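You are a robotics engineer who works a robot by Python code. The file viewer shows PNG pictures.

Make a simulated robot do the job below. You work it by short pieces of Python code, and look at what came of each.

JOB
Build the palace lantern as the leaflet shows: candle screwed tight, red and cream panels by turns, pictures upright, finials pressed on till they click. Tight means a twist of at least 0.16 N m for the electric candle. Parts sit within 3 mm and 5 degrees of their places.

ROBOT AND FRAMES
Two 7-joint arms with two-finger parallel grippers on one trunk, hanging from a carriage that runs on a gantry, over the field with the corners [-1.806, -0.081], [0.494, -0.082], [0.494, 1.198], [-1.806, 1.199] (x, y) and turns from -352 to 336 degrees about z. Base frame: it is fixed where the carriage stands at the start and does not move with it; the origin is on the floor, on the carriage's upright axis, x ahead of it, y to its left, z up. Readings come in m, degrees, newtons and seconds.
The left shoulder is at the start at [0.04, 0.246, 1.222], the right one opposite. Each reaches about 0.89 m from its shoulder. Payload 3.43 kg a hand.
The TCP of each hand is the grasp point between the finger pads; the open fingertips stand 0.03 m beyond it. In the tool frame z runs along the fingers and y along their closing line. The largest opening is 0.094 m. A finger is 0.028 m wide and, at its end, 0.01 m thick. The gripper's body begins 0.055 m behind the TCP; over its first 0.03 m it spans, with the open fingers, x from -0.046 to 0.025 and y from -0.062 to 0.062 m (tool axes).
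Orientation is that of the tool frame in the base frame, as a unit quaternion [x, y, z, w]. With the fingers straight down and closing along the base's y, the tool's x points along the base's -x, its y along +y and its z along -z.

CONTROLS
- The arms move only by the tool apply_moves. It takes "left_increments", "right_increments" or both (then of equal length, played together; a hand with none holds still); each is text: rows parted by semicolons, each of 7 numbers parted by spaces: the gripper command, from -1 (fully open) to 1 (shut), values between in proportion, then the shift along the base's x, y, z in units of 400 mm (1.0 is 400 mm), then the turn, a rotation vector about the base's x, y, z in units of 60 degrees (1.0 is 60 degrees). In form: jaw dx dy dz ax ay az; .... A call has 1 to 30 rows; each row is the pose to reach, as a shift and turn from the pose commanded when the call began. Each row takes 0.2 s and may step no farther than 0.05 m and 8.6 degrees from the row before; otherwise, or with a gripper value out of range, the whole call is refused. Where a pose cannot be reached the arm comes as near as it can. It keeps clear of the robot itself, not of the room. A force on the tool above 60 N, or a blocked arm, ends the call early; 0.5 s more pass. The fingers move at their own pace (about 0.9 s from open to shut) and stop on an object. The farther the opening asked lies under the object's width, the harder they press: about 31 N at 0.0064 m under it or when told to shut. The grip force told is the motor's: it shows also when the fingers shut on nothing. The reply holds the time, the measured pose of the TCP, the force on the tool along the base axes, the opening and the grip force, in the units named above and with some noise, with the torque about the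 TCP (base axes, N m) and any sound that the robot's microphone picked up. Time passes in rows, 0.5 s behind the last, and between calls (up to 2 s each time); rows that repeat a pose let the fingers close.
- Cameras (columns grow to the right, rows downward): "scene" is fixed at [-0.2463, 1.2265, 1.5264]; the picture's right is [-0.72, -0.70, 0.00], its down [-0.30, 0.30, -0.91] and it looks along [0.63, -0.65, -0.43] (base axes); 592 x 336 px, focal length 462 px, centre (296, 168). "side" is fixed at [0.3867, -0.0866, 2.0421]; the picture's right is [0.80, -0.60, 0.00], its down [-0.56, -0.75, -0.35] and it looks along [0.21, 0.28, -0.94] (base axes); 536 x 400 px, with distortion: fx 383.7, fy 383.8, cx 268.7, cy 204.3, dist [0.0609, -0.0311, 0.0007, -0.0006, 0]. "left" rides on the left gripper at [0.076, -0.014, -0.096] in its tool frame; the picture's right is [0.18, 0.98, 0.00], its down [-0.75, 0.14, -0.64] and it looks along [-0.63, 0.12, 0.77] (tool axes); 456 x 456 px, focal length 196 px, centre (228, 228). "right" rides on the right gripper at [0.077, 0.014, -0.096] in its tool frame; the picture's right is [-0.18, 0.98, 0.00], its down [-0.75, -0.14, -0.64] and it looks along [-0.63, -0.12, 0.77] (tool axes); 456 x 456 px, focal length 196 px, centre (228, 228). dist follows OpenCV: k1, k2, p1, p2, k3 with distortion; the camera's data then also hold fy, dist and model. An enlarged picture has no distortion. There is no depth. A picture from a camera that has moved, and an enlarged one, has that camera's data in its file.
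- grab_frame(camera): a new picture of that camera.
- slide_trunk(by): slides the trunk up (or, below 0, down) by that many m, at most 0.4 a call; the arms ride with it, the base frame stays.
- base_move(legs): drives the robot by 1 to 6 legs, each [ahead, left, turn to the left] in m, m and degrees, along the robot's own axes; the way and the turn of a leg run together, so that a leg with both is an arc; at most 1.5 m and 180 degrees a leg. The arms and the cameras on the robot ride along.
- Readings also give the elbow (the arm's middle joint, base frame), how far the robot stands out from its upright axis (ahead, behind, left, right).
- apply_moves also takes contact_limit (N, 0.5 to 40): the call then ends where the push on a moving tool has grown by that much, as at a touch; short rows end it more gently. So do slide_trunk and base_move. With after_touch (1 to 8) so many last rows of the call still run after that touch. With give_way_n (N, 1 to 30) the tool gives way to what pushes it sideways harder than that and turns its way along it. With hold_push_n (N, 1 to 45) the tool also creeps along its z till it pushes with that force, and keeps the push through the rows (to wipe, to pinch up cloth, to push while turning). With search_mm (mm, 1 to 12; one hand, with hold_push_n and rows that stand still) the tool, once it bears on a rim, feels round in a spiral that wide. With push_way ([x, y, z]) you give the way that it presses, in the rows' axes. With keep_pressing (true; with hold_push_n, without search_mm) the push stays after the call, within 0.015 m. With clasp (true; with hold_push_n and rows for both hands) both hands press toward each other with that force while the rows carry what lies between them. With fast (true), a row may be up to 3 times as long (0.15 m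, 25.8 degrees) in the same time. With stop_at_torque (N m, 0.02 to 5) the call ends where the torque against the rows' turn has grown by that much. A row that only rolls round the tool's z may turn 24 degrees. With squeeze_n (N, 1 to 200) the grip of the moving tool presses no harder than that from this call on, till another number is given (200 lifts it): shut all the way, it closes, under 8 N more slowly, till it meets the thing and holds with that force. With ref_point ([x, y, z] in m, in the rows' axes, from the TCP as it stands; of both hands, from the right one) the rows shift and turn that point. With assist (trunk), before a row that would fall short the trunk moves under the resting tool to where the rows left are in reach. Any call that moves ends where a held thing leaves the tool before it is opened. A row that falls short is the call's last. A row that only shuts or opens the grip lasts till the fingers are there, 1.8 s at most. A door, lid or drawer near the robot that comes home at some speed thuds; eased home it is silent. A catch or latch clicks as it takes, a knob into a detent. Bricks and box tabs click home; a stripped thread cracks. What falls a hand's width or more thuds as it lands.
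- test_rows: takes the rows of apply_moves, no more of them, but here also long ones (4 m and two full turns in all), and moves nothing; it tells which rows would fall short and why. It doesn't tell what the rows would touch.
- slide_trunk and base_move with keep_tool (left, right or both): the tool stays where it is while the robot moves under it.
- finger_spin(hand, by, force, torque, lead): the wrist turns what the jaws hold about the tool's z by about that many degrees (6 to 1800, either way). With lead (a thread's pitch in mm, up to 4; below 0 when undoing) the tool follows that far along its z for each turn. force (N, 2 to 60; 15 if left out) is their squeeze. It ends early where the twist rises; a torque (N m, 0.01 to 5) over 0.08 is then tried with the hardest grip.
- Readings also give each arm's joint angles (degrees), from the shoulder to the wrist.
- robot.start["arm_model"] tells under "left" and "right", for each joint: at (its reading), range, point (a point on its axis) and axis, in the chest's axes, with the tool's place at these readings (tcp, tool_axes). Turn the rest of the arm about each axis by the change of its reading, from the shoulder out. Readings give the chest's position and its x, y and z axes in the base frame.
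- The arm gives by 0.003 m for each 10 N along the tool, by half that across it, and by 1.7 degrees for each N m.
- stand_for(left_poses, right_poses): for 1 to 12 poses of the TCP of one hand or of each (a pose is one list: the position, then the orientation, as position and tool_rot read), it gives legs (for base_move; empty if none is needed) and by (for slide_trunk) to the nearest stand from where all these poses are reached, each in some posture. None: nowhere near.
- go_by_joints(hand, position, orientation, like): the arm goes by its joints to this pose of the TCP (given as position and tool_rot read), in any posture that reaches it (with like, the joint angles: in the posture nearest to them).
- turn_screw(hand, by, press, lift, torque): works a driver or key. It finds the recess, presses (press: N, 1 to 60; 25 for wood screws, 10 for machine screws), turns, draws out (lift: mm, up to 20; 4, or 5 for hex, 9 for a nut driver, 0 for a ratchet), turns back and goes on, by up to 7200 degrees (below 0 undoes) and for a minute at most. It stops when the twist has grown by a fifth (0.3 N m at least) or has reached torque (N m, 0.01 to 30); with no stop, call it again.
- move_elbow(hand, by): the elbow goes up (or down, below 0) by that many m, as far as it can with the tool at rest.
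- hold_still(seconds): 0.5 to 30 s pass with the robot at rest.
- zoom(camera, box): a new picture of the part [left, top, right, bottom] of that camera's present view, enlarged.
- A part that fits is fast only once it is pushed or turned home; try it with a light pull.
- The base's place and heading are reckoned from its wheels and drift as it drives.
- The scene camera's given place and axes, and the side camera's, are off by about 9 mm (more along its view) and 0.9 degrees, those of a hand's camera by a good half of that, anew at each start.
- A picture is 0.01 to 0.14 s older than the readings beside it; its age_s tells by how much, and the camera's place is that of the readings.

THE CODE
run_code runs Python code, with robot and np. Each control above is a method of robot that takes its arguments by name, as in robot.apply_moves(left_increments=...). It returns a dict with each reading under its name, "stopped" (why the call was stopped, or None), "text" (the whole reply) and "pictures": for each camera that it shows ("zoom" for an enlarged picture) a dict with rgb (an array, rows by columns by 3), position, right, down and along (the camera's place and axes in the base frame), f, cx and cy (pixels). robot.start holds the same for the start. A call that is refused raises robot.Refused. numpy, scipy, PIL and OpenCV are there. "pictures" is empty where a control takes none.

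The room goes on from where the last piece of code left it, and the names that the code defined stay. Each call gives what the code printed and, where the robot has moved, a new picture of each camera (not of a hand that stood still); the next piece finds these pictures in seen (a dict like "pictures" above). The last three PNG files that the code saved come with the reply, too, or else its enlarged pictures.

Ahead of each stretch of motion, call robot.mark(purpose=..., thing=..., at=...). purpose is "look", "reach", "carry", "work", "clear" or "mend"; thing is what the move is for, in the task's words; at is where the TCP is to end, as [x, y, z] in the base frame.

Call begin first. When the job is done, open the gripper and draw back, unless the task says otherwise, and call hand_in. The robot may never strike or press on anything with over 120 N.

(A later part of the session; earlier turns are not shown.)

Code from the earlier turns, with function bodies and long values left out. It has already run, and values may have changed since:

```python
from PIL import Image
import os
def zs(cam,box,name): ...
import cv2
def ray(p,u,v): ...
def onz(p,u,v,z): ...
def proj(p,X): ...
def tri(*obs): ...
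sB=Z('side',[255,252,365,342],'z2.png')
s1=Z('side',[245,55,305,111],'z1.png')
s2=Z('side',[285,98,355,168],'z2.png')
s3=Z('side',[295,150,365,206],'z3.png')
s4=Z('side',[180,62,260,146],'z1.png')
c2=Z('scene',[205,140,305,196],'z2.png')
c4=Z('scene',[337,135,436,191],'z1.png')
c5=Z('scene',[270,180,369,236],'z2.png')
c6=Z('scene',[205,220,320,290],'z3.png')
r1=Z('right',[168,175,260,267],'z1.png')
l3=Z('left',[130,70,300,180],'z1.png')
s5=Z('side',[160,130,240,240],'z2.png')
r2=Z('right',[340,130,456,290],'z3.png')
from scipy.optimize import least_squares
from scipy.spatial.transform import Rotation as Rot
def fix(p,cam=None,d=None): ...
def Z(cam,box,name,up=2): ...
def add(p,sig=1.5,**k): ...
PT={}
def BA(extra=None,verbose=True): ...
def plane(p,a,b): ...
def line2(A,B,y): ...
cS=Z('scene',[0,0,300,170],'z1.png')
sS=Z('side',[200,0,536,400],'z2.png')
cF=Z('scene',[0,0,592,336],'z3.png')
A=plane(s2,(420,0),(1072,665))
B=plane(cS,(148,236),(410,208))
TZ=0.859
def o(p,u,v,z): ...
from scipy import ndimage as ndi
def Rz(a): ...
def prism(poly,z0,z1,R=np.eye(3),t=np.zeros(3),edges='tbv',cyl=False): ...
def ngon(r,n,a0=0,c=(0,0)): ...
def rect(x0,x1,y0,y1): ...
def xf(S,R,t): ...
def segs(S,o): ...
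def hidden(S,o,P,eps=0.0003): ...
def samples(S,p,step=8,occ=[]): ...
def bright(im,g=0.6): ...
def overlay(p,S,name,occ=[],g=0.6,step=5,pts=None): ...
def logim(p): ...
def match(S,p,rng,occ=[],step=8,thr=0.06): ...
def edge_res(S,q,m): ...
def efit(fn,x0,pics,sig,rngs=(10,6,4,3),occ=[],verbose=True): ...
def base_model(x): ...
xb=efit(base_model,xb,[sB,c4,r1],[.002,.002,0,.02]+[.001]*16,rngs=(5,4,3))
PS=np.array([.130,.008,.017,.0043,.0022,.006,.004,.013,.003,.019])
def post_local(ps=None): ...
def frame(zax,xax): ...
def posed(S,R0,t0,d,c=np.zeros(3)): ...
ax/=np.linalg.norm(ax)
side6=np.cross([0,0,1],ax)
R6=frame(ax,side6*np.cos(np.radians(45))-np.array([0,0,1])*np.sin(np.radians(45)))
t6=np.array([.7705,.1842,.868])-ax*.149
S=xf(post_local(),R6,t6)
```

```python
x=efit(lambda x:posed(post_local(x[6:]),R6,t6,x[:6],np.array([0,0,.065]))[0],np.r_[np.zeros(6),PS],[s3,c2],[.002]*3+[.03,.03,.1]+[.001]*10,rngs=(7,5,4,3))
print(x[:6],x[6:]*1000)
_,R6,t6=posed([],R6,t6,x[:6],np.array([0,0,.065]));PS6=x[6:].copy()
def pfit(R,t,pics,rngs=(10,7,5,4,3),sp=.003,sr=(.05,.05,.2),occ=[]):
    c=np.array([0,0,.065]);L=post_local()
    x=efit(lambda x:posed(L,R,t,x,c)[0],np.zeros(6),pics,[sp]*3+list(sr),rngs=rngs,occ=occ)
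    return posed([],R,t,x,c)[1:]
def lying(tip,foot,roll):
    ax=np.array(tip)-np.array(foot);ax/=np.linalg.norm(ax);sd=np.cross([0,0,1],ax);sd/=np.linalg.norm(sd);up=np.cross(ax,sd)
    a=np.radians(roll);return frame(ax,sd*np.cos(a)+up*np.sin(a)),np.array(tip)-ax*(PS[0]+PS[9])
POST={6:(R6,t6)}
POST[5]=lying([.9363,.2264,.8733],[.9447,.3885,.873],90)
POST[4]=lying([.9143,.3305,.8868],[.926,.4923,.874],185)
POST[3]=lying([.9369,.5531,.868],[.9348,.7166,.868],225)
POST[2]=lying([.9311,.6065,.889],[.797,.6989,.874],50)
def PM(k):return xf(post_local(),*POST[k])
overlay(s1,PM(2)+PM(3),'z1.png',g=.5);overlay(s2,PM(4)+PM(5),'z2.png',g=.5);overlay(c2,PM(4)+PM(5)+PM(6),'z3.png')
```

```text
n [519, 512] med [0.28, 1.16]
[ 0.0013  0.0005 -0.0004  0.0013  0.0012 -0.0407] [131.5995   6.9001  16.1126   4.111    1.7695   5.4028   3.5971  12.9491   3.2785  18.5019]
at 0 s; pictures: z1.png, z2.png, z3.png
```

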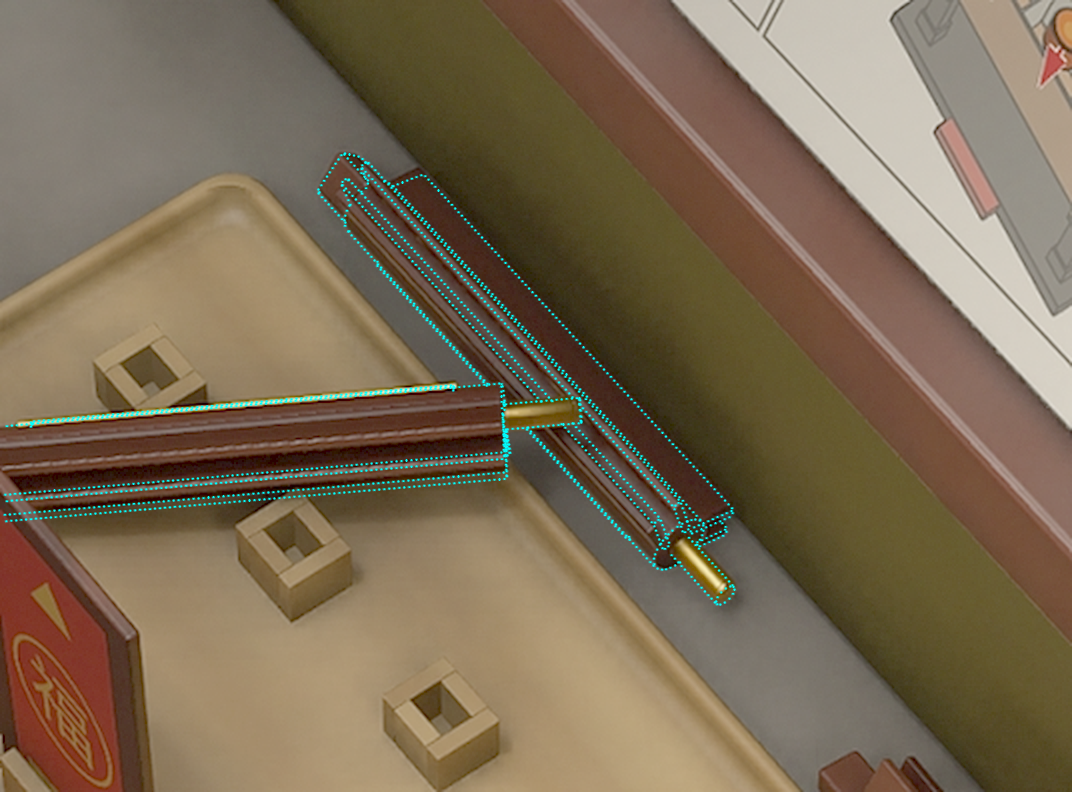

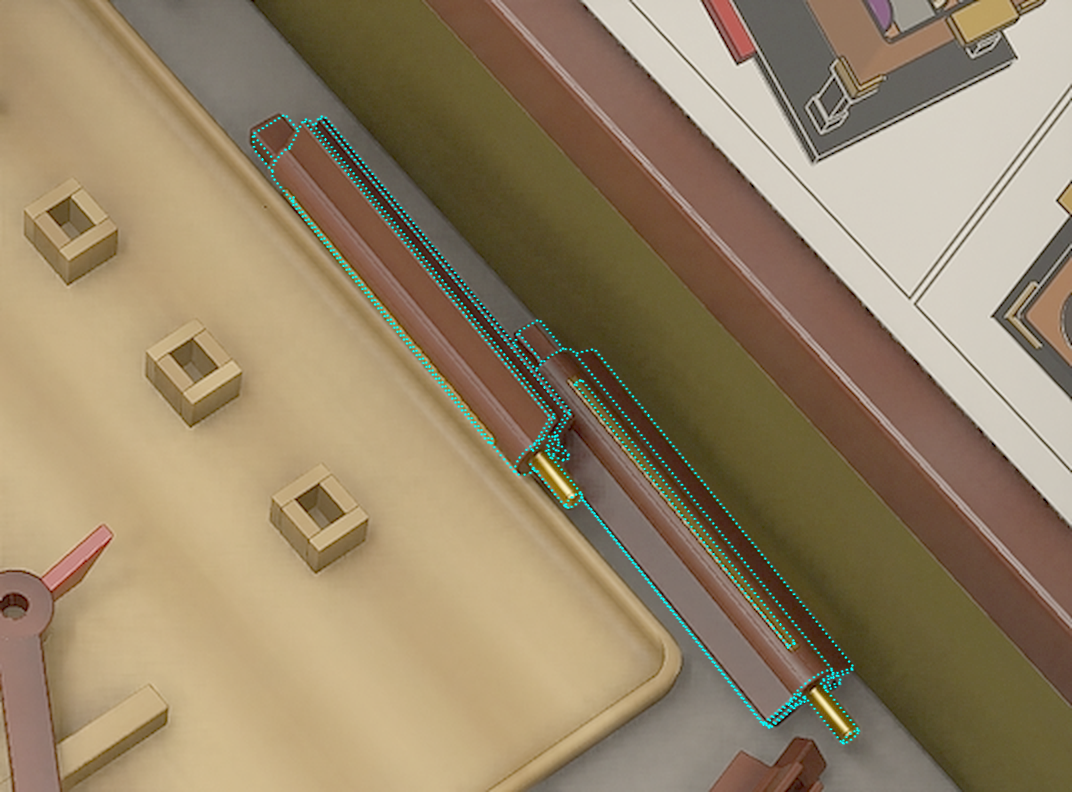

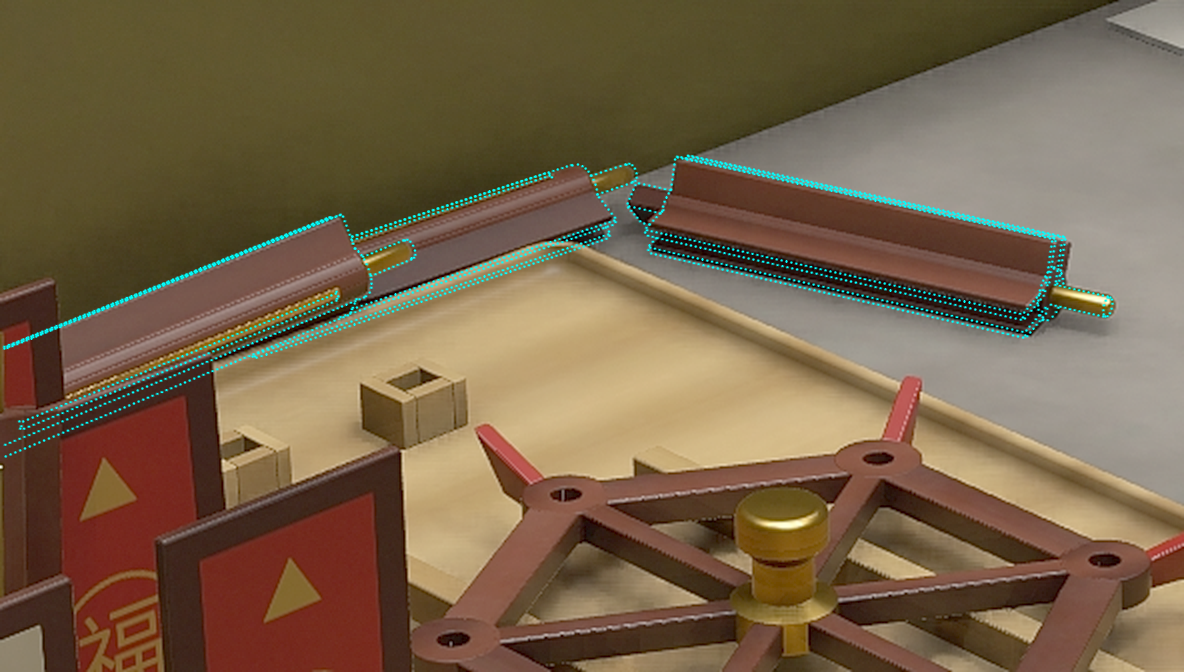

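```python
PS=np.array([.1315,.0072,.0162,.0041,.002,.0058,.0038,.013,.003,.0185])
TZ=0.860
def candle_local(x):
    r,h,rr,hr=x
    return [prism(ngon(r,24),hr,h-.002,edges='v',cyl=True),prism(ngon(rr,24),0,hr,edges='btv',cyl=True)]
xc=efit(lambda x:xf(candle_local(x[3:]),np.eye(3),x[:3]),[.4394,.3453,.863,.015,.075,.0155,.012],[c5,s5,r2,l3],[.002,.002,.002,.001,0,.001,.002],rngs=(7,5,3))
print(xc)
print(tri((fix(c5),892,192),(fix(s5),527,601),(fix(r2),537,193)))
ST=dict(robot.start)
def pose(h):return np.array(ST[h+'_position'],float),Rot.from_quat(ST[h+'_tool_rot']).as_matrix()
JAW={'left':-1.,'right':-1.}
def jaw(g):return float(np.clip(1-2*g/.094,-1,1))
def show(r,hs=('left','right')):
    if r.get('stopped'):print('STOPPED',r['stopped'])
    for h in hs:
        if h+'_position' in r:print(h,np.array(r[h+'_position']),'F',r[h+'_contact_force'],'T',r[h+'_wrist_torque'],'gap',r[h+'_finger_gap'],'g',r[h+'_gripper_force'],'q',r[h+'_joint angles'],'el',r[h+'_elbow'])
    for l in r['text'].split('\n'):
        if not any(l.startswith(k) for k in('left_','right_','t:','trunk travel','robot x','stands out','chest ')):print('  |',l)
def upd(r):
    ST.update({k:v for k,v in r.items() if k not in('pictures',)});return r
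def ang(Ra,Rb):return np.degrees(Rot.from_matrix(Rb@Ra.T).magnitude())
def path(W,v=.04,w=7.,n=None,rnd=.6):
    # W: list of (p,R,jaw); rounded corners, eased ends
    L=[max(np.linalg.norm(b[0]-a[0])/v,ang(a[1],b[1])/w,1e-3) for a,b in zip(W,W[1:])];c=np.r_[0,np.cumsum(L)];T=c[-1]
    def at(s):
        s=np.clip(s,0,T);i=min(np.searchsorted(c,s,'right')-1,len(L)-1);f=(s-c[i])/L[i];a,b=W[i],W[i+1]
        return a[0]+(b[0]-a[0])*f,Rot.from_rotvec(Rot.from_matrix(b[1]@a[1].T).as_rotvec()*f)*Rot.from_matrix(a[1]),a[2]+(b[2]-a[2])*f
    if n is None:n=int(np.ceil(T))+(2 if T>1.5 else 1)
    e=np.ones(n)
    if n>=5:e[[0,-1]]=.35;e[[1,-2]]=.75
    elif n>=3:e[[0,-1]]=.6
    out=[]
    for s in np.cumsum(e)/e.sum()*T:
        h=min(rnd,s,T-s);q=[at(s+d*h) for d in(-1,-.5,0,.5,1)]
        out.append((np.mean([a[0] for a in q],0),Rot.concatenate([a[1] for a in q]).mean().as_matrix(),q[2][2]))
    return out
def txt(P,p0,R0):
    return '; '.join(' '.join('%.5f'%a for a in np.r_[j,(p-p0)/.4,np.degrees(Rot.from_matrix(R@R0.T).as_rotvec())/60]) for p,R,j in P)
def plan(left=None,right=None,v=.04,w=7.,rnd=.6):
    WW={}
    for h,W in(('left',left),('right',right)):
        if W:
            o=[(*pose(h),JAW[h])]
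            for a in W:o.append((np.array(a[0],float),o[-1][1] if a[1] is None else a[1],o[-1][2] if len(a)<3 or a[2] is None else a[2]))
            WW[h]=o
    n=max(len(path(W,v,w,rnd=rnd)) for W in WW.values())
    return {h:path(W,v,w,n,rnd) for h,W in WW.items()},n
def test(left=None,right=None,**k):
    P,n=plan(left,right,**k);s=int(np.ceil(n/30))
    r=robot.test_rows(**{h+'_increments':txt(p[::-1][::s][::-1],*pose(h)) for h,p in P.items()});print(n,'rows:',r['text'])
def go(left=None,right=None,v=.04,w=7.,rnd=.6,quiet=False,**kw):
    P,n=plan(left,right,v,w,rnd);B={h:pose(h) for h in P};m=int(np.ceil(n/np.ceil(n/30)))
    for i in range(0,n,m):
        r=upd(robot.apply_moves(**{h+'_increments':txt(p[i:i+m],*B[h]) for h,p in P.items()},**kw))
        for h,p in P.items():B[h]=p[i:i+m][-1][:2];JAW[h]=p[i:i+m][-1][2]
        if r['stopped']:break
    if not quiet or r['stopped']:show(r,list(P))
    for h,p in P.items():
        e=(pose(h)[0]-p[-1][0])*1000
        print(' ',h,'err mm',e.round(1),'deg',np.degrees(Rot.from_matrix(pose(h)[1]@p[-1][1].T).as_rotvec()).round(2))
    return r
def rel(h,rows,**kw):
    # rows: (jaw or None, dxyz in m, rotvec in deg)
    T=[]
    for a in rows:
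        if a[0] is not None:JAW[h]=a[0]
        T.append(' '.join('%.5f'%b for b in np.r_[JAW[h],np.array(a[1] if len(a)>1 else[0,0,0])/.4,np.array(a[2] if len(a)>2 else[0,0,0])/60]))
    r=upd(robot.apply_moves(**{h+'_increments':'; '.join(T)},**kw));show(r,[h]);return r
DOWN=np.diag([-1.,1,-1])
def dn(yaw):return Rz(np.radians(yaw))@DOWN
def Ry(d):return Rot.from_rotvec([0,np.radians(d),0]).as_matrix()
def Rx(d):return Rot.from_rotvec([np.radians(d),0,0]).as_matrix()
def u(d):return np.array([np.cos(np.radians(d)),np.sin(np.radians(d)),0])
BC=np.array([xb[0],xb[1],0]);hd=np.degrees(xb[3])+30
Rh=Rz(np.radians(hd))@Ry(-48)@DOWN
corner=BC-u(hd)*.087+[0,0,TZ+.0236]
ph=corner-Rh[:,0]*.014-Rh[:,2]*.03
print(Rh,ph)
test(left=[([xc[0],xc[1],1.03],DOWN,jaw(.055)),([xc[0],xc[1],.925],DOWN),([xc[0],xc[1],1.0],DOWN),([xb[0],xb[1],1.0],DOWN)])
test(right=[(ph+[0,0,.03],Rh,jaw(.05)),(ph,Rh)])
```

```text
n [109, 41, 72, 58] med [0.87, 0.66, 0.67, 1.0]
[0.4399 0.3453 0.8637 0.0149 0.075  0.0153 0.0134]
(array([0.4401, 0.3454, 0.9344]), [1.2, 0.3, 1.2])
[[-0.4885 -0.6834  0.5425]
 [-0.4573  0.7301  0.5078]
 [-0.7431  0.     -0.6691]] [ 0.4874 -0.1048  0.9141]
22 rows: left hand would fall short: row 16, 17, 18, 19, 20, 21, 22 (row 16: joint 1, 2 at its end (1 is at the shoulder); short by 0.031 m and 0.0 degrees; another posture of the arm reaches the last pose; with assist the robot looks for a place from which the rows are in reach)
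12 rows: right hand would fall short: row 6, 7, 8, 9, 10, 11, 12 (row 6: joint 3, 7 at its end (1 is at the shoulder); short by 0.009 m and 2.0 degrees; another posture of the arm reaches the last pose; with assist the robot looks for a place from which the rows are in reach)
at 0 s; pictures: scene, side
```

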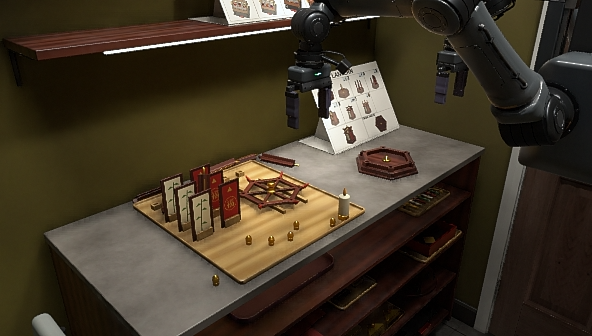

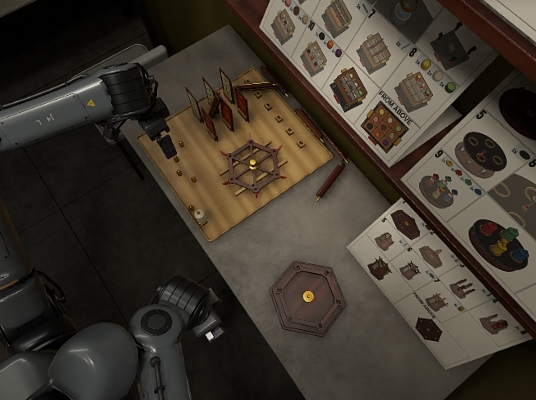

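```python
AM=robot.start['arm_model']
def rotm(a,t):
    K=np.array([[0,-a[2],a[1]],[a[2],0,-a[0]],[-a[1],a[0],0]]);return np.eye(3)+np.sin(t)*K+(1-np.cos(t))*K@K
KIN={h:dict(q0=np.radians(AM[h]['at']),P=np.array(AM[h]['point']),A=np.array(AM[h]['axis'])/np.linalg.norm(AM[h]['axis'],axis=1)[:,None],lo=np.radians(np.array(AM[h]['range'])[:,0]),hi=np.radians(np.array(AM[h]['range'])[:,1]),tcp=np.array(AM[h]['tcp']),R=Rot.from_matrix(np.array(AM[h]['tool_axes']).T).as_matrix()) for h in AM}
def fk(h,q):
    K=KIN[h];R=np.eye(3);t=np.zeros(3);P=[];A=[]
    for i in range(7):
        P.append(R@K['P'][i]+t);A.append(R@K['A'][i])
        Ri=rotm(K['A'][i],q[i]-K['q0'][i]);t=t+R@(K['P'][i]-Ri@K['P'][i]);R=R@Ri
    return R@K['tcp']+t,R@K['R'],np.array(P),np.array(A)
def ik(h,p,R,q,it=60,k=0.0):
    K=KIN[h];q=q.copy();mid=(K['lo']+K['hi'])/2
    for i in range(it):
        pp,RR,P,A=fk(h,q);e=np.r_[p-pp,.3*Rot.from_matrix(R@RR.T).as_rotvec()]
        if np.linalg.norm(e)<2e-4 and (k==0 or i>8):break
        J=np.r_[np.cross(A,pp-P).T,.3*A.T]
        w=np.ones(7)
        for _ in range(2):
            Jw=J*w;Ji=Jw.T@np.linalg.inv(Jw@Jw.T+1e-4*np.eye(6));dq=Ji@e
            if k and i<9:
                g=np.exp(-(q-K['lo'])/.25)-np.exp(-(K['hi']-q)/.25);dq+=k*w*((np.eye(7)-Ji@Jw)@g)
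            w=np.where(((q<=K['lo']+1e-6)&(dq<0))|((q>=K['hi']-1e-6)&(dq>0)),0,w)
        dq*=min(1,.4/max(np.abs(dq).max(),1e-9));q=np.clip(q+dq,K['lo'],K['hi'])
    return q,np.linalg.norm(e)
def margin(h,q):K=KIN[h];return np.degrees(np.minimum(q-K['lo'],K['hi']-q)).min()
rng_=np.random.default_rng(0)
def sols(h,p,R,chest,n=25,hd=0):
    Rc=Rz(np.radians(hd));p=Rc.T@(np.array(p)-chest);R=Rc.T@R;K=KIN[h];o=[]
    for i in range(n):
        q,e=ik(h,p,R,rng_.uniform(K['lo'],K['hi']),k=.3)
        if e<1e-3:o.append((margin(h,q),np.degrees(q).round(0),(Rc@fk(h,q)[2][3]+chest).round(2)))
    return sorted(o,key=lambda a:-a[0])
for h in AM:
    _,_,P,A=fk(h,np.zeros(7));print(h,P,A,fk(h,np.zeros(7))[:2])
ch=np.array([0,0,1.2217])
for nm,h,p,R in [('candle','left',[.44,.345,.925],DOWN),('base','left',[.56,-.036,.96],DOWN),('hold','right',ph,Rh),('baseR','right',[.56,-.036,.96],DOWN)]:
    print(nm)
    for s in sols(h,p,R,ch)[::3]:print('  ',round(s[0]),s[1],s[2])
```

```text
left [[ 0.04    0.1732  0.    ]
 [ 0.04    0.2462  0.    ]
 [ 0.04    0.2462 -0.1016]
 [ 0.0713  0.2462 -0.3388]
 [ 0.0401  0.2463 -0.6218]
 [ 0.0401  0.2463 -0.7   ]
 [ 0.0401  0.2463 -0.755 ]] [[ 0.     -1.      0.    ]
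 [ 1.      0.     -0.0001]
 [ 0.0001 -0.0001  1.    ]
 [-0.0001 -1.     -0.    ]
 [ 1.     -0.0001 -0.    ]
 [-0.0001 -1.      0.0001]
 [ 0.0001  0.0001  1.    ]] (array([ 0.04  ,  0.2462, -0.89  ]), array([[-1.    ,  0.0002, -0.0001],
       [ 0.0002,  1.    , -0.0001],
       [ 0.0001, -0.0001, -1.    ]]))
right [[ 0.04   -0.1732  0.    ]
 [ 0.04   -0.2462  0.    ]
 [ 0.04   -0.2462 -0.1017]
 [ 0.0713 -0.2462 -0.3389]
 [ 0.0401 -0.2462 -0.6219]
 [ 0.04   -0.2463 -0.7001]
 [ 0.0401 -0.2462 -0.7551]] [[ 0.     -1.      0.    ]
 [-1.      0.     -0.0001]
 [ 0.      0.     -1.    ]
 [-0.0001 -1.     -0.    ]
 [-1.      0.0001  0.    ]
 [-0.0001 -1.     -0.0001]
 [-0.      0.0001 -1.    ]] (array([ 0.04  , -0.2461, -0.8901]), array([[-1.    ,  0.0002, -0.    ],
       [ 0.0002,  1.    ,  0.0001],
       [ 0.    ,  0.0001, -1.    ]]))
candle
   15 [ 117.   56. -132.  111.  -67.    7.  141.] [0.23 0.51 1.3 ]
   0 [-44. 147.  11. 115. -33.  17. 153.] [0.26 0.43 1.41]
base
   11 [ 103.   -7. -115.   59.  -73.   24.  157.] [0.37 0.18 1.28]
   6 [ 100.   -6. -110.   57.  -78.   20.  154.] [0.37 0.18 1.27]
hold
   22 [ 19.  35. -25. 120. -62. -40.  68.] [ 0.16 -0.43  0.96]
   16 [ 15.  27. -17. 119. -68. -43.  65.] [ 0.15 -0.39  0.94]
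   13 [ 14.  24. -14. 119. -71. -45.  63.] [ 0.15 -0.38  0.93]
   0 [   9.  -23.   -5.  117.   84.  -98. -122.] [ 0.12 -0.11  0.92]
   0 [-66. 145.  29. 123.   5. -26. 108.] [ 0.31 -0.43  1.31]
baseR
   5 [  99.    6. -106.   69.  -79.   14.  153.] [ 0.38 -0.25  1.27]
   0 [  96.    7. -100.   67.  -84.    9.  150.] [ 0.38 -0.26  1.25]
at 0 s; pictures: none, as the robot has not moved
```

```python
import time; print(os.cpu_count())
def ikall(h,p,R):
    # all regular-branch postures, by swivel; chest frame; mirrored for right
    if h=='right':
        M=np.diag([1,-1,1.]);p=M@p;R=M@R@M
    S=np.array([.04,.2462,0]);z=R[:,2];W6=p-.19*z
    q7=np.radians(np.arange(-180,180,3.))[:,None];q6=np.radians(np.arange(-116,117,2.))[None,:]
    # frame after joint 6 (x,y,zup) ; tool = F6*Rz(q7)*DOWN
    F=R@DOWN;c,s=np.cos(q7)[...,None],np.sin(q7)[...,None]
    X6=F[:,0]*c-F[:,1]*s;Y6=F[:,0]*s+F[:,1]*c;Z6=F[:,2]
    def ev(q6,X6,Y6):
        c,s=np.cos(q6)[...,None],np.sin(q6)[...,None]
        X5=X6*c-Z6*s;Z5=X6*s+Z6*c
        W5=W6+.0782*Z5;d=S-W5;D=np.linalg.norm(d,axis=-1)
        x=(d*X5).sum(-1);pr=d-x[...,None]*X5;zz=np.linalg.norm(pr,axis=-1);Z4=pr/zz[...,None]
        return np.hypot(x-.0312,zz-.283)-np.hypot(.3388,.0312),X5,Z5,W5,Z4,x,zz
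    g=ev(q6,X6,Y6)[0];i,j=np.where(g[:,1:]*g[:,:-1]<0)
    if len(i)==0:return np.zeros((0,7))
    Q6=q6[0,j]+(q6[0,j+1]-q6[0,j])*g[i,j]/(g[i,j]-g[i,j+1]);Q7=q7[i,0];Y=Y6[i,0]
    _,X5,Z5,W5,Z4,x,zz=ev(Q6,X6[i,0],Y)
    Y4=np.cross(Z4,X5);Q5=np.arctan2((Y*Z4).sum(1),(Y*Y4).sum(1))
    Q4=np.arctan2(x-.0312,zz-.283)+np.arctan2(.0312,.3388)
    c,s=np.cos(Q4)[:,None],np.sin(Q4)[:,None];X3=X5*c-Z4*s;Z3=X5*s+Z4*c
    Q2=np.arcsin(np.clip(-Z3[:,1],-1,1));Q1=np.arctan2(-Z3[:,0],Z3[:,2])
    X2=np.c_[np.cos(Q1),0*Q1,np.sin(Q1)];Y2=np.cross(Z3,X2);Q3=np.arctan2((X3*Y2).sum(1),(X3*X2).sum(1))
    return np.degrees(np.c_[Q1,Q2,Q3,Q4,Q5,Q6,Q7])
LO=np.degrees(KIN['left']['lo']);HI=np.degrees(KIN['left']['hi'])
def best(h,p,R,chest,hd=0,n=7,all=False):
    Rc=Rz(np.radians(hd));Q=ikall(h,Rc.T@(np.array(p)-chest),Rc.T@R)
    if len(Q)==0:return -99,None
    m=np.minimum(Q-LO,HI-Q)[:,:n].min(1)
    if all:return m,Q
    return m.max(),Q[m.argmax()]
t=time.time()
for h,p,R in[('left',[.44,.345,.925],DOWN),('right',ph,Rh)]:
    m,q=best(h,p,R,ch);print(m,q,fk(h,np.radians(q))[0]+ch,ang(fk(h,np.radians(q))[1],R))
print(time.time()-t)
```

```text
2
16.069402425740407 [ 116.216    56.5471 -130.6974  111.3358  -67.9306    6.6417  141.    ] [0.44   0.3449 0.925 ] 0.011084402135696196
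23.727727249757294 [ 24.1711  41.1146 -33.297  120.2723 -55.3987 -37.1475  72.    ] [ 0.4875 -0.1048  0.914 ] 0.008219385593308379
0.016476154327392578
at 0 s; pictures: none, as the robot has not moved
```

```python
WALL=Ry(-30)@dn(90)
TP=[('left','candle',[.44,.345,.925],DOWN),('left','cbase',[.56,-.036,.95],DOWN),('left','P3',[.918,.66,.905],WALL),('left','P4',[.91,.43,.9],WALL),('left','P5',[.92,.235,.895],WALL),('left','P6',[.84,.205,.89],DOWN),('left','P2',[.86,.655,.9],DOWN),
('left','C3',[.766,.676,1.0],DOWN),('left','C3u',[.766,.676,1.04],DOWN),('left','C1u',[.636,.676,1.17],DOWN),('left','ins',[.58,-.107,1.03],DOWN),('left','insu',[.58,-.107,1.19],DOWN),('left','ins2',[.54,.035,1.19],DOWN),('left','F1',[.434,.4,.9],DOWN),('left','F6',[.462,.765,.9],DOWN),('left','fin',[.536,-.118,1.08],DOWN),
('right','s1',[.645,-.017,1.03],DOWN),('right','s2',[.477,-.056,1.03],DOWN),('right','s3',[.477,-.056,1.12],DOWN),('right','ho',[.62,.12,1.1],Rx(45)@DOWN),('left','ho',[.62,.17,1.05],Rx(-45)@DOWN)]
out=[]
for x in(.15,.22,.29,.36):
  for y in(.05,.15,.25):
    for z in(1.25,1.35,1.45,1.55):
        m=[best(h,p,R,np.array([x,y,z]),n=6)[0] for h,n,p,R in TP]
        out.append((np.mean(np.clip(m,-20,20)),x,y,z,m))
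out.sort(key=lambda a:-a[0])
print([n for h,n,p,R in TP])
for o_ in out[:14]:print(round(o_[0],1),o_[1:4],np.round(o_[4]).astype(int))
```

```text
['candle', 'cbase', 'P3', 'P4', 'P5', 'P6', 'P2', 'C3', 'C3u', 'C1u', 'ins', 'insu', 'ins2', 'F1', 'F6', 'fin', 's1', 's2', 's3', 'ho', 'ho']
14.2 (0.36, 0.15, 1.55) [32 11 28 56 32 22 18 37 32 25 -1 -3  4 36 66 -1 24 14 -3 24 33]
14.0 (0.29, 0.05, 1.55) [ 35  21 -99  20  19  18 -99  37  37  26  11   5  19  42  43  13  26  23   9  39  39]
13.6 (0.36, 0.05, 1.55) [ 31  26 -99  51  45  34 -99  37  34  27  16   1  14  39  48  12  24  19   3  31  31]
13.0 (0.22, 0.05, 1.45) [ 22  17 -99  31  28  20 -99  31  29  28   7   7  23  28  47   4  23  15   4  37  35]
12.8 (0.36, 0.05, 1.45) [  12   15   39   61   56   29   34   27   23   33    4    2    6   19   30   -2   22    2 -132   17   14]
12.1 (0.29, 0.15, 1.45) [  17    8   38   56   35   21   29   26   23   26   -4  -12    9   20   23   -5   22    1 -133   19   26]
11.5 (0.29, 0.05, 1.45) [ 17  16 -99  57  47  29 -99  26  24  30   6   6  14  23  56   1  24   7  -5  26  24]
11.2 (0.29, 0.05, 1.35) [  -2   12   41   49   44   24   29   24   24   34    5    8   13    5   23    2   22  -39 -133   18   12]
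10.9 (0.22, 0.05, 1.35) [  6  15 -99  47  43  23 -99  21  16  29   6   8  22  12  22   5  24   4  -2  30  24]
10.9 (0.15, 0.05, 1.25) [ -4  16 -99  40  33  21 -99  19  16  23   6   4  26   8  27   6  20  10  10  39  32]
10.7 (0.22, 0.05, 1.25) [-127   15   26   39   35   21  -99   17   17   29    7    9   23   -3   30    7   24   -3   -2   26   19]
10.6 (0.36, 0.15, 1.45) [ 13  12  60  59  44  29  37  26  25  21  -1 -14   4  16  23  -3  14  -5 -99  10  17]
9.0 (0.29, 0.05, 1.25) [-141   13   43   40   33   22   24   24   25   27    7   11   17 -130   33    5   18 -134 -132   14    5]
8.7 (0.15, 0.05, 1.35) [ 15  15 -99  18  16 -99 -99 -99  18  24   5   6  28  20  28   5  21  14  10  42  38]
at 0 s; pictures: none, as the robot has not moved
```

```python
out=[]
for x in(.22,.28,.34):
  for y in(-.05,.03,.11,.19):
   for hd_ in(-25,-12,0):
    M=np.array([[best(h,p,R,np.array([x,y,z]),hd_,n=6)[0] for h,n,p,R in TP] for z in(1.4,1.5,1.6)])
    m=M.max(0);out.append((np.mean(np.clip(m,-20,20)),x,y,hd_,M))
out.sort(key=lambda a:-a[0])
print([n for h,n,p,R in TP])
for o_ in out[:8]:print(round(o_[0],1),o_[1:4]);print(np.round(o_[4]).astype(int))
```

```text
['candle', 'cbase', 'P3', 'P4', 'P5', 'P6', 'P2', 'C3', 'C3u', 'C1u', 'ins', 'insu', 'ins2', 'F1', 'F6', 'fin', 's1', 's2', 's3', 'ho', 'ho']
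19.8 (0.22, 0.11, -25)
[[  5  25  46  59  55  29  35  25  28  34  20  23  12   9  32  19  18  21  14  32  14]
 [ 23  25 -99  56  54  39 -99  39  32  38  20  21  16  28  53  17  17  23  22  30  27]
 [ 43  30 -99 -99 -99 -99 -99  38  44  25  20  21  20  50  33  17  16  27  22  25  44]]
19.7 (0.28, 0.03, -12)
[[  7  21  32  58  53  29  18  23  25  35  17  20   2   9  29  14  23  10   1  33  12]
 [ 24  25 -99  54  58  36 -99  35  31  33  17  16   7  31  51  13  21  19  11  39  26]
 [ 44  32 -99 -99 -99 -99 -99 -99  36  25  19  16  18  52 -99  19  23  29  21  36  43]]
19.7 (0.28, 0.11, -25)
[[  3  22  63  53  54  28  36  26  31  29  18  20   7   8  26  14  21  12   3  37   4]
 [ 20  25  36  71  65  36  30  24  22  34  17  18  11  27  43  13  22  22  12  37  21]
 [ 41  30 -99  41  37  35 -99  52  53  30  18  17  20  49  37  16  21  28  20  33  38]]
19.3 (0.34, 0.11, -25)
[[   3   19   40   44   44   28   40   29   33   24   13   16    3    9   17    9   22    2 -125   26   -3]
 [  21   23   53   60   61   37   47   20   22   29   13   15    8   28   43    9   24   17    4   36   14]
 [  42   29  -99   56   54   44  -99   63   47   35   17   13   18   49   36   17   25   32   17   40   32]]
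19.3 (0.34, 0.03, -12)
[[  4  17  52  55  51  28  37  24  28  35  13  17  -4   6  30   8  23   2 -61  24   3]
 [ 22  23 -99  69  66  36 -99  39  31  36  14  13   2  30  52   9  22  16   4  35  20]
 [ 43  34 -99  37  43  39 -99  42  45  25  22  12  12  51 -99  19  25  31  16  40  38]]
19.1 (0.28, 0.03, -25)
[[   4   21   43   58   53   30   34   25   31   30   26   22 -125   14   37   20   12   17   10   26    6]
 [  23   25  -99   65   67   39  -99   49   23   39   22   24   -1   32   38   20   13   20   18   25   21]
 [  44   39  -99   27   40   40  -99   27   40   33   27   24   10   53  -99   22   14   27   18   23   37]]
19.1 (0.34, 0.03, -25)
[[   6   19   58   46   42   30   44   30   36   27   20   17 -132   15   31   14   14    8   -1   29   -1]
 [  24   25   26   66   60   40   21   25   23   34   20   21  -44   33   34   14   15   18    9   30   14]
 [  45   41  -99   48   57   47  -99   45   55   39   26   21    6   54  -99   18   19   29   16   29   32]]
18.9 (0.34, 0.03, 0)
[[   6   12   41   55   51   27   34   23   24   34    5    8    4   12   20    0   21   -2 -133   16   10]
 [  23   23  -99   58   51   33  -99   33   28   30   12    5    8   30   55    4   23   13   -1   28   25]
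 [  43   27  -99  -99   15   20  -99   29   40   24   17    5   18   51  -99   18   27   31   15   42   42]]
at 0 s; pictures: none, as the robot has not moved
```

```python
print('side wall floor',onz(fix(cF),915,628,0),onz(fix(cF),952,648,0),onz(fix(cF),1030,672,0))
o_,d_=ray(fix(cF),750,60);print('corner of walls',o_+d_*(.957-o_[0])/d_[0])
CH=np.array([.28,.11,1.56]);HD=-25
def lst(h,p,R,chest=None,hd=None,k=8):
    m,Q=best(h,p,R,CH if chest is None else chest,HD if hd is None else hd,all=True);i=np.where(m>0)[0];i=i[np.argsort(Q[i,2])]
    for j in i[np.unique(np.linspace(0,len(i)-1,k).astype(int))] if len(i) else []:print('  ',round(m[j]),Q[j].round(0),(Rz(np.radians(HD if hd is None else hd))@fk(h,np.radians(Q[j]))[2][3]+(CH if chest is None else chest)).round(2))
print('L over candle');lst('left',[.44,.345,1.08],dn(-25))
print('L base');lst('left',[.56,-.036,.96],dn(-25))
print('L base');lst('left',[.56,-.036,.96],dn(-60))
print('R hold');lst('right',ph,Rh)
print('R pre');lst('right',ph+[0,0,.1],Rh)
```

```text
side wall floor [ 0.3958 -0.5081  0.    ] [ 0.3044 -0.5071  0.    ] [ 0.1482 -0.5587  0.    ]
corner of walls [ 0.957  -0.4721  1.2417]
L over candle
   3 [  46.   78. -136.  141.   -0.  -60.   99.] [0.6  0.59 1.48]
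   3 [  23.   81. -111.  141.   -3.  -60.   96.] [0.58 0.61 1.48]
   3 [-10.  81. -77. 141.  -6. -60.  93.] [0.55 0.62 1.48]
   3 [-37.  79. -48. 141.  -8. -60.  90.] [0.53 0.63 1.48]
   3 [-60.  71. -22. 141. -14. -60.  84.] [0.47 0.64 1.47]
   1 [-65.  66. -15. 141. -16. -60.  81.] [0.44 0.64 1.47]
   1 [-65. -14.  26. 140. -53. -67.  27.] [0.13 0.38 1.4 ]
   2 [-63. -21.  30. 140. -55. -68.  21.] [0.13 0.34 1.39]
L base
   1 [  76.  -13. -146.   82.  -37.   -7. -171.] [0.66 0.1  1.46]
   15 [ 38.   9. -84.  75. -69. -48. 144.] [0.62 0.24 1.29]
   19 [ 16.   5. -52.  76. -65. -72. 114.] [0.53 0.27 1.24]
   21 [ -2.  -2. -45.  84.  24. -83.  21.] [0.41 0.28 1.22]
   27 [  9.   4. -44.  79. -53. -79.  96.] [0.49 0.28 1.23]
   13 [ -3. -10. -43.  79.  55. -78. -12.] [0.39 0.24 1.23]
   26 [  4.   3. -42.  82. -37. -82.  78.] [0.46 0.29 1.22]
   2 [ -6. -21. -31.  75.  69. -67. -36.] [0.36 0.19 1.25]
L base
   2 [  76.  -12. -145.   82.  -38.   -8.  153.] [0.66 0.1  1.45]
   22 [  52.    6. -105.   77.  -62.  -33.  123.] [0.66 0.21 1.34]
   15 [ 22.   7. -60.  75. -69. -66.  90.] [0.56 0.27 1.25]
   20 [ -2.  -3. -45.  83.  28. -83. -18.] [0.41 0.28 1.22]
   23 [ -2.  -0. -44.  85.  12. -84.  -3.] [0.42 0.29 1.22]
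   24 [ -0.   1. -43.  85.  -7. -84.  15.] [0.43 0.3  1.22]
   26 [  4.   3. -42.  82. -36. -82.  42.] [0.46 0.29 1.22]
   1 [ -6. -22. -30.  75.  69. -66. -72.] [0.36 0.19 1.25]
R hold
   4 [  50.   32. -143.   85.   33.   -6.   57.] [ 0.33 -0.37  1.35]
   30 [  36.   41. -117.   86.   17.   -1.   42.] [ 0.26 -0.38  1.33]
   57 [ 13.  44. -80.  87.  -3.   1.  24.] [ 0.18 -0.35  1.3 ]
   58 [ -7.  36. -46.  86. -23.  -2.   6.] [ 0.13 -0.29  1.27]
   45 [-16.  24. -22.  84. -39.  -9.  -9.] [ 0.11 -0.22  1.25]
   28 [-20.   5.   3.  81. -56. -23. -27.] [ 0.12 -0.12  1.23]
   9 [-16. -14.  29.  78. -68. -42. -45.] [ 0.18 -0.04  1.23]
   0 [ 54. -16. 147.  77.  70. -49. 105.] [ 0.47 -0.17  1.35]
R pre
   3 [  62.   43. -144.  108.   27.  -13.   51.] [ 0.32 -0.42  1.42]
   26 [  48.   52. -121.  109.   14.  -10.   42.] [ 0.25 -0.42  1.39]
   35 [ 26.  56. -92. 109.  -0. -10.  33.] [ 0.19 -0.41  1.36]
   35 [  4.  53. -62. 109. -14. -10.  24.] [ 0.13 -0.37  1.33]
   36 [-16.  40. -32. 108. -32. -14.  12.] [ 0.08 -0.3   1.29]
   38 [-23.  27. -15. 106. -46. -19.   3.] [ 0.07 -0.23  1.27]
   24 [-26.  12.  -1. 105. -60. -27.  -6.] [ 0.08 -0.15  1.25]
   5 [-23. -10.  21. 102. -79. -42. -18.] [ 0.14 -0.04  1.24]
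at 0 s; pictures: none, as the robot has not moved
```

```python
C0=np.array([0,0,1.56])
print('L over candle');lst('left',[.44,.345,1.06],DOWN,C0,0)
print('L candle');lst('left',[.44,.345,.925],DOWN,C0,0)
Rr0=Rz(np.radians(25))@Rh;pr0=Rz(np.radians(25))@(ph-Rh[:,2]*.1+[0,0,.03]-CH*[1,1,0]);print(pr0)
print('R ready');lst('right',pr0,Rr0,C0,0)
def jsim(h,q0,q1,chest):
    for f in np.linspace(0,1,9):
        p,R,P,A=fk(h,np.radians(np.array(q0)*(1-f)+np.array(q1)*f));print('   ',(p+chest).round(2),'z',R[:,2].round(2),'el',(P[3]+chest).round(2))
def pick(h,p,R,chest,hd,q3):
    m,Q=best(h,p,R,chest,hd,all=True);i=np.where(m>3)[0];return Q[i[np.argmin(np.abs(Q[i,2]-q3)-.3*m[i])]]
qL=pick('left',[.44,.345,1.06],DOWN,C0,0,-25);print(qL);jsim('left',ST['left_joint angles'],qL,C0)
qR=pick('right',pr0,Rr0,C0,0,-30);print(qR);jsim('right',ST['right_joint angles'],qR,C0)
```

```text
L over candle
   1 [  94.   41. -146.   94.  -37.    0.  141.] [0.31 0.46 1.55]
   17 [ 56.  54. -84.  89. -67. -19. 120.] [0.23 0.5  1.44]
   11 [   8.   12.   -8.   89.   67. -104.  -60.] [0.12 0.31 1.24]
   15 [   4.    6.    4.   94.   32. -100.  -36.] [0.09 0.28 1.23]
   16 [  3.   1.  13.  96.   2. -99. -15.] [0.09 0.26 1.22]
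   15 [   6.   -3.   25.   94.  -34. -100.    9.] [0.1  0.24 1.23]
   12 [  12.   -6.   35.   89.  -64. -103.   30.] [0.14 0.23 1.23]
   4 [  93.  -14.  143.   94.   38.   -0. -168.] [0.37 0.18 1.55]
L candle
   4 [  72.   31. -143.   69.  -27.    3.  138.] [0.32 0.41 1.44]
   28 [ 37.  40. -68.  62. -56. -25.  96.] [0.22 0.44 1.34]
   29 [ 12.  22.  -7.  62. -55. -61.  54.] [0.14 0.37 1.26]
   30 [  6.   7.  11.  69. -25. -75.  12.] [0.11 0.3  1.23]
   21 [  8.  -2.  16.  70.  18. -76. -33.] [0.12 0.24 1.23]
   11 [ 18. -12.  30.  63.  51. -65. -75.] [0.17 0.19 1.25]
   2 [  43.  -21.   80.   61.   58.  -32. -117.] [0.27 0.15 1.33]
   0 [  73.   -7.  147.   68.   30.    2. -162.] [0.36 0.22 1.44]
[ 0.2511 -0.176   1.011 ]
R ready
   7 [  57.   56. -140.  109.   24.   -3.   42.] [ 0.2  -0.52  1.43]
   28 [  43.   62. -119.  109.   13.   -2.   36.] [ 0.15 -0.53  1.42]
   34 [ 12.  64. -79. 110.  -3.  -1.  27.] [ 0.08 -0.54  1.39]
   35 [ -7.  61. -54. 109. -14.  -2.  21.] [ 0.04 -0.53  1.37]
   35 [-23.  50. -28. 109. -30.  -5.  12.] [-0.03 -0.5   1.34]
   36 [-29.  40. -15. 108. -41.  -8.   6.] [-0.06 -0.46  1.31]
   26 [-31.  24.   1. 106. -58. -15.  -3.] [-0.09 -0.39  1.28]
   7 [-28.   6.  18. 103. -77. -27. -12.] [-0.09 -0.29  1.25]
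[  11.2287   15.0951  -14.1542   85.2257   80.9392 -107.3994  -69.    ]
    [0.45 0.47 1.54] z [-0. -0. -1.] el [0.15 0.46 1.8 ]
    [0.52 0.55 1.5 ] z [ 0.4  -0.02 -0.92] el [0.12 0.52 1.74]
    [0.58 0.61 1.48] z [ 0.75  0.04 -0.66] el [0.09 0.57 1.66]
    [0.6  0.67 1.47] z [ 0.91  0.23 -0.34] el [0.07 0.58 1.58]
    [0.58 0.72 1.43] z [ 0.83  0.53 -0.14] el [0.07 0.58 1.49]
    [0.54 0.74 1.35] z [ 0.58  0.8  -0.19] el [0.07 0.54 1.4 ]
    [0.48 0.69 1.23] z [ 0.27  0.83 -0.49] el [0.09 0.49 1.33]
    [0.45 0.55 1.11] z [ 0.06  0.54 -0.84] el [0.11 0.41 1.27]
    [0.44 0.34 1.06] z [-0.  0. -1.] el [0.13 0.33 1.24]
[-23.3847  49.6985 -27.7052 108.6473 -29.6854  -4.6664  12.    ]
    [0.32 0.05 1.54] z [ 0. -0. -1.] el [ 0.2  -0.24  1.86]
    [0.29 0.1  1.5 ] z [-0.27  0.26 -0.93] el [ 0.3  -0.27  1.78]
    [0.29 0.13 1.49] z [-0.46  0.52 -0.72] el [ 0.36 -0.31  1.67]
    [0.31 0.15 1.48] z [-0.5   0.75 -0.44] el [ 0.37 -0.34  1.55]
    [0.36 0.13 1.44] z [-0.37  0.91 -0.2 ] el [ 0.33 -0.37  1.44]
    [0.4  0.09 1.36] z [-0.12  0.99 -0.1 ] el [ 0.26 -0.41  1.35]
    [0.41 0.02 1.24] z [ 0.14  0.97 -0.18] el [ 0.16 -0.44  1.31]
    [ 0.35 -0.07  1.11] z [ 0.29  0.87 -0.4 ] el [ 0.06 -0.47  1.3 ]
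    [ 0.25 -0.18  1.01] z [ 0.28  0.69 -0.67] el [-0.03 -0.5   1.34]
at 0 s; pictures: none, as the robot has not moved
```

```python
qL=np.array([3,1,13,92,2,-95,-15.]);jsim('left',ST['left_joint angles'],qL,C0)
qR=np.array([-12,8,0,102,-35,-55,0.]);jsim('right',ST['right_joint angles'],qR,C0)
print(fk('right',np.radians(qR))[:2])
for yaw in(0,-25,25):
    print(yaw);lst('left',[.44,.345,1.04],dn(yaw),C0,0)
```

```text
[0.45 0.47 1.54] z [-0. -0. -1.] el [0.15 0.46 1.8 ]
    [0.49 0.54 1.49] z [ 0.28 -0.03 -0.96] el [0.12 0.53 1.73]
    [0.52 0.59 1.44] z [ 0.54 -0.02 -0.84] el [0.09 0.57 1.65]
    [0.54 0.63 1.38] z [ 0.72  0.08 -0.69] el [0.07 0.59 1.55]
    [0.55 0.65 1.32] z [ 0.77  0.25 -0.58] el [0.06 0.57 1.45]
    [0.54 0.65 1.24] z [ 0.69  0.42 -0.59] el [0.05 0.52 1.36]
    [0.51 0.6  1.15] z [ 0.5   0.47 -0.73] el [0.06 0.45 1.29]
    [0.47 0.5  1.07] z [ 0.25  0.33 -0.91] el [0.07 0.36 1.24]
    [0.44 0.34 1.03] z [ 0.  0. -1.] el [0.09 0.26 1.22]
    [0.32 0.05 1.54] z [ 0. -0. -1.] el [ 0.2  -0.24  1.86]
    [0.28 0.14 1.51] z [-0.16  0.29 -0.94] el [ 0.29 -0.24  1.79]
    [0.25 0.21 1.53] z [-0.32  0.6  -0.74] el [ 0.35 -0.24  1.69]
    [0.27 0.25 1.58] z [-0.34  0.85 -0.4 ] el [ 0.38 -0.25  1.58]
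    [0.36 0.24 1.61] z [-0.13  0.99 -0.08] el [ 0.37 -0.26  1.47]
    [0.48 0.19 1.56] z [0.23 0.97 0.04] el [ 0.32 -0.26  1.36]
    [0.57 0.09 1.42] z [ 0.58  0.81 -0.11] el [ 0.23 -0.27  1.28]
    [ 0.57 -0.05  1.22] z [ 0.69  0.54 -0.48] el [ 0.12 -0.28  1.23]
    [ 0.43 -0.2   1.02] z [ 0.46  0.23 -0.86] el [ 0.   -0.29  1.23]
(array([ 0.4342, -0.1998, -0.5354]), array([[-0.6561, -0.597 ,  0.4617],
       [-0.5627,  0.7946,  0.2279],
       [-0.5029, -0.1103, -0.8573]]))
0
   1 [  92.   39. -146.   91.  -34.    0.  141.] [0.31 0.45 1.54]
   18 [ 52.  52. -81.  85. -66. -20. 117.] [0.23 0.5  1.42]
   14 [  9.   8.  -5.  84.  70. -99. -66.] [0.12 0.29 1.23]
   18 [  4.   4.   4.  91.  34. -97. -39.] [0.1  0.27 1.23]
   19 [  3.   1.  13.  93.   2. -96. -15.] [0.09 0.26 1.22]
   18 [  6.  -2.  24.  91. -35. -97.  12.] [0.1  0.25 1.23]
   16 [ 11.  -3.  31.  85. -67. -99.  36.] [0.13 0.25 1.23]
   2 [  91.  -12.  145.   91.   35.    0. -168.] [0.38 0.19 1.54]
-25
   4 [  90.   41. -143.   91.  -37.   -1.  114.] [0.31 0.46 1.53]
   16 [ 48.  52. -74.  85. -68. -23.  90.] [0.22 0.49 1.41]
   12 [ 10.   8.  -5.  84.  72. -99. -93.] [0.13 0.29 1.23]
   18 [  5.   5.   3.  90.  41. -97. -69.] [0.1  0.28 1.23]
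   19 [  3.   2.  11.  93.   8. -96. -45.] [0.09 0.26 1.22]
   19 [  5.  -1.  21.  92. -25. -96. -21.] [0.1  0.25 1.22]
   17 [  9.  -2.  29.  87. -57. -98.   3.] [0.12 0.25 1.23]
   4 [ 90. -13. 143.  91.  37.  -0. 168.] [0.37 0.19 1.53]
25
   2 [  91.   40. -145.   91.  -36.   -0.  165.] [0.31 0.45 1.54]
   17 [ 50.  52. -78.  85. -67. -21. 141.] [0.22 0.49 1.42]
   13 [  9.   8.  -5.  84.  71. -99. -42.] [0.13 0.29 1.23]
   18 [  4.   4.   4.  91.  36. -97. -15.] [0.1  0.27 1.23]
   19 [  3.   1.  13.  93.   3. -96.   9.] [0.09 0.26 1.22]
   18 [  6.  -2.  23.  91. -34. -97.  36.] [0.1  0.25 1.23]
   16 [ 11.  -3.  31.  85. -66. -99.  60.] [0.13 0.25 1.23]
   1 [  91.  -12.  146.   91.   34.    1. -144.] [0.38 0.2  1.54]
at 0 s; pictures: none, as the robot has not moved
```

```python
robot.mark(purpose='reach',thing='electric candle',at=[.44,.345,.925])
r=upd(robot.slide_trunk(by=0.338));show(r);print(r['chest position'])
try:
    r=upd(robot.go_by_joints(hand='left',position=[.44,.3453,1.04],orientation=[0,1,0,0],like=[3,1,13,93,2,-96,-15]));show(r)
except robot.Refused as e:print('refused',e)
print(ST['chest position'])
```

```text
left [0.4541 0.4723 1.5392] F [0.0, 0.0, 0.5] T [0.01, 0.03, -0.01] gap 0.0935 g 0.1 q [-18.4, 139.8, 15.5, 90.5, -77.6, 46.4, 111.2] el [0.1533, 0.4579, 1.8019]
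right [0.3151 0.0511 1.5371] F [1.1, -0.6, -0.1] T [0.02, -0.01, -0.01] gap 0.0939 g 0.1 q [154.0, 4.0, -109.7, 110.6, -47.4, 53.9, -153.3] el [0.2002, -0.2409, 1.8633]
[-0.0003, 0.0006, 1.5606]
left [0.4405 0.3463 1.0405] F [-0.3, -0.4, -0.2] T [0.0, 0.02, 0.02] gap 0.0935 g 0.0 q [3.2, 0.2, 15.5, 92.8, -4.3, -96.1, -11.2] el [0.0915, 0.2567, 1.2235]
right [0.3151 0.0512 1.5376] F [0.0, 0.2, -0.6] T [-0.03, 0.0, 0.04] gap 0.0939 g 0.1 q [154.1, 4.0, -109.7, 110.5, -47.5, 54.1, -153.4] el [0.1965, -0.2402, 1.8631]
[0.0006, -0.0005, 1.5611]
at 10 s; pictures: scene, right, left, side
```

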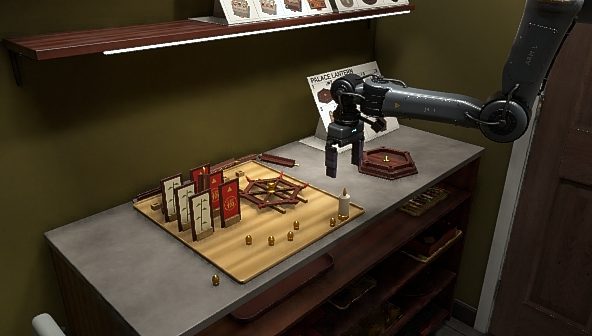

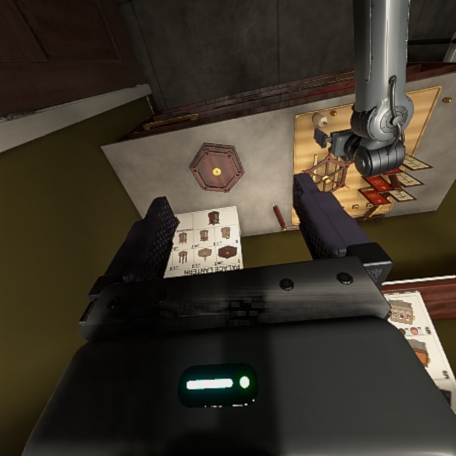

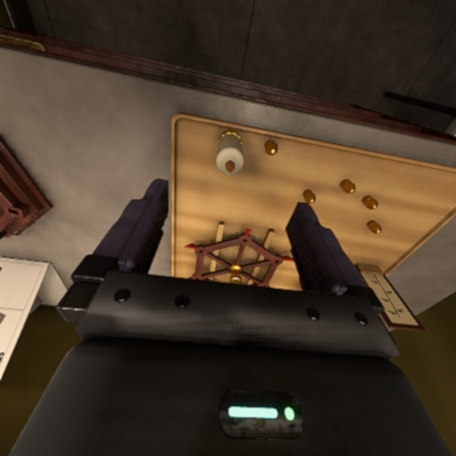

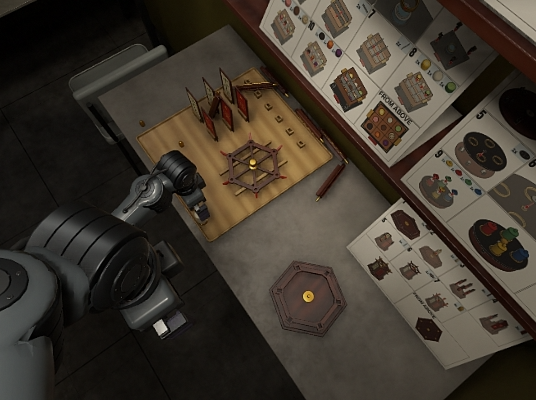

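```python
for i in range(3):
    r=robot.zoom(camera='left',box=[190,120,270,200]);print(r.keys() if i==0 else '',r['pictures']['zoom']['position'],r['pictures']['zoom']['along'],r.get('left_position'),r.get('t'))
l4=Z('left',[200,115,390,260],'z1.png')
r3=Z('right',[165,200,245,276],'z2.png')
r4=Z('right',[178,130,256,208],'z3.png')
overlay(r4,base_model(xb),'z3.png')
overlay(l4,xf(candle_local(xc[3:]),np.eye(3),xc[:3]),'z1.png',g=1,pts=[PT[k] for k in['F1','F2','F3','F4','F5','flame','H5','H6','H4']])
Image.fromarray(bright(r3['rgb'][::-1,::-1],.8)).save('z2.png')
```

```text
dict_keys(['stopped', 'text', '5.70 times; it has an f, cx and cy of its own', 'pictures']) [0.3632 0.3318 1.1368] [ 0.63    0.1145 -0.7681] None None
 [0.3632 0.3318 1.1368] [ 0.63    0.1145 -0.7681] None None
 [0.3632 0.3318 1.1368] [ 0.63    0.1145 -0.7681] None None
at 10 s; pictures: z3.png, z1.png, z2.png
```

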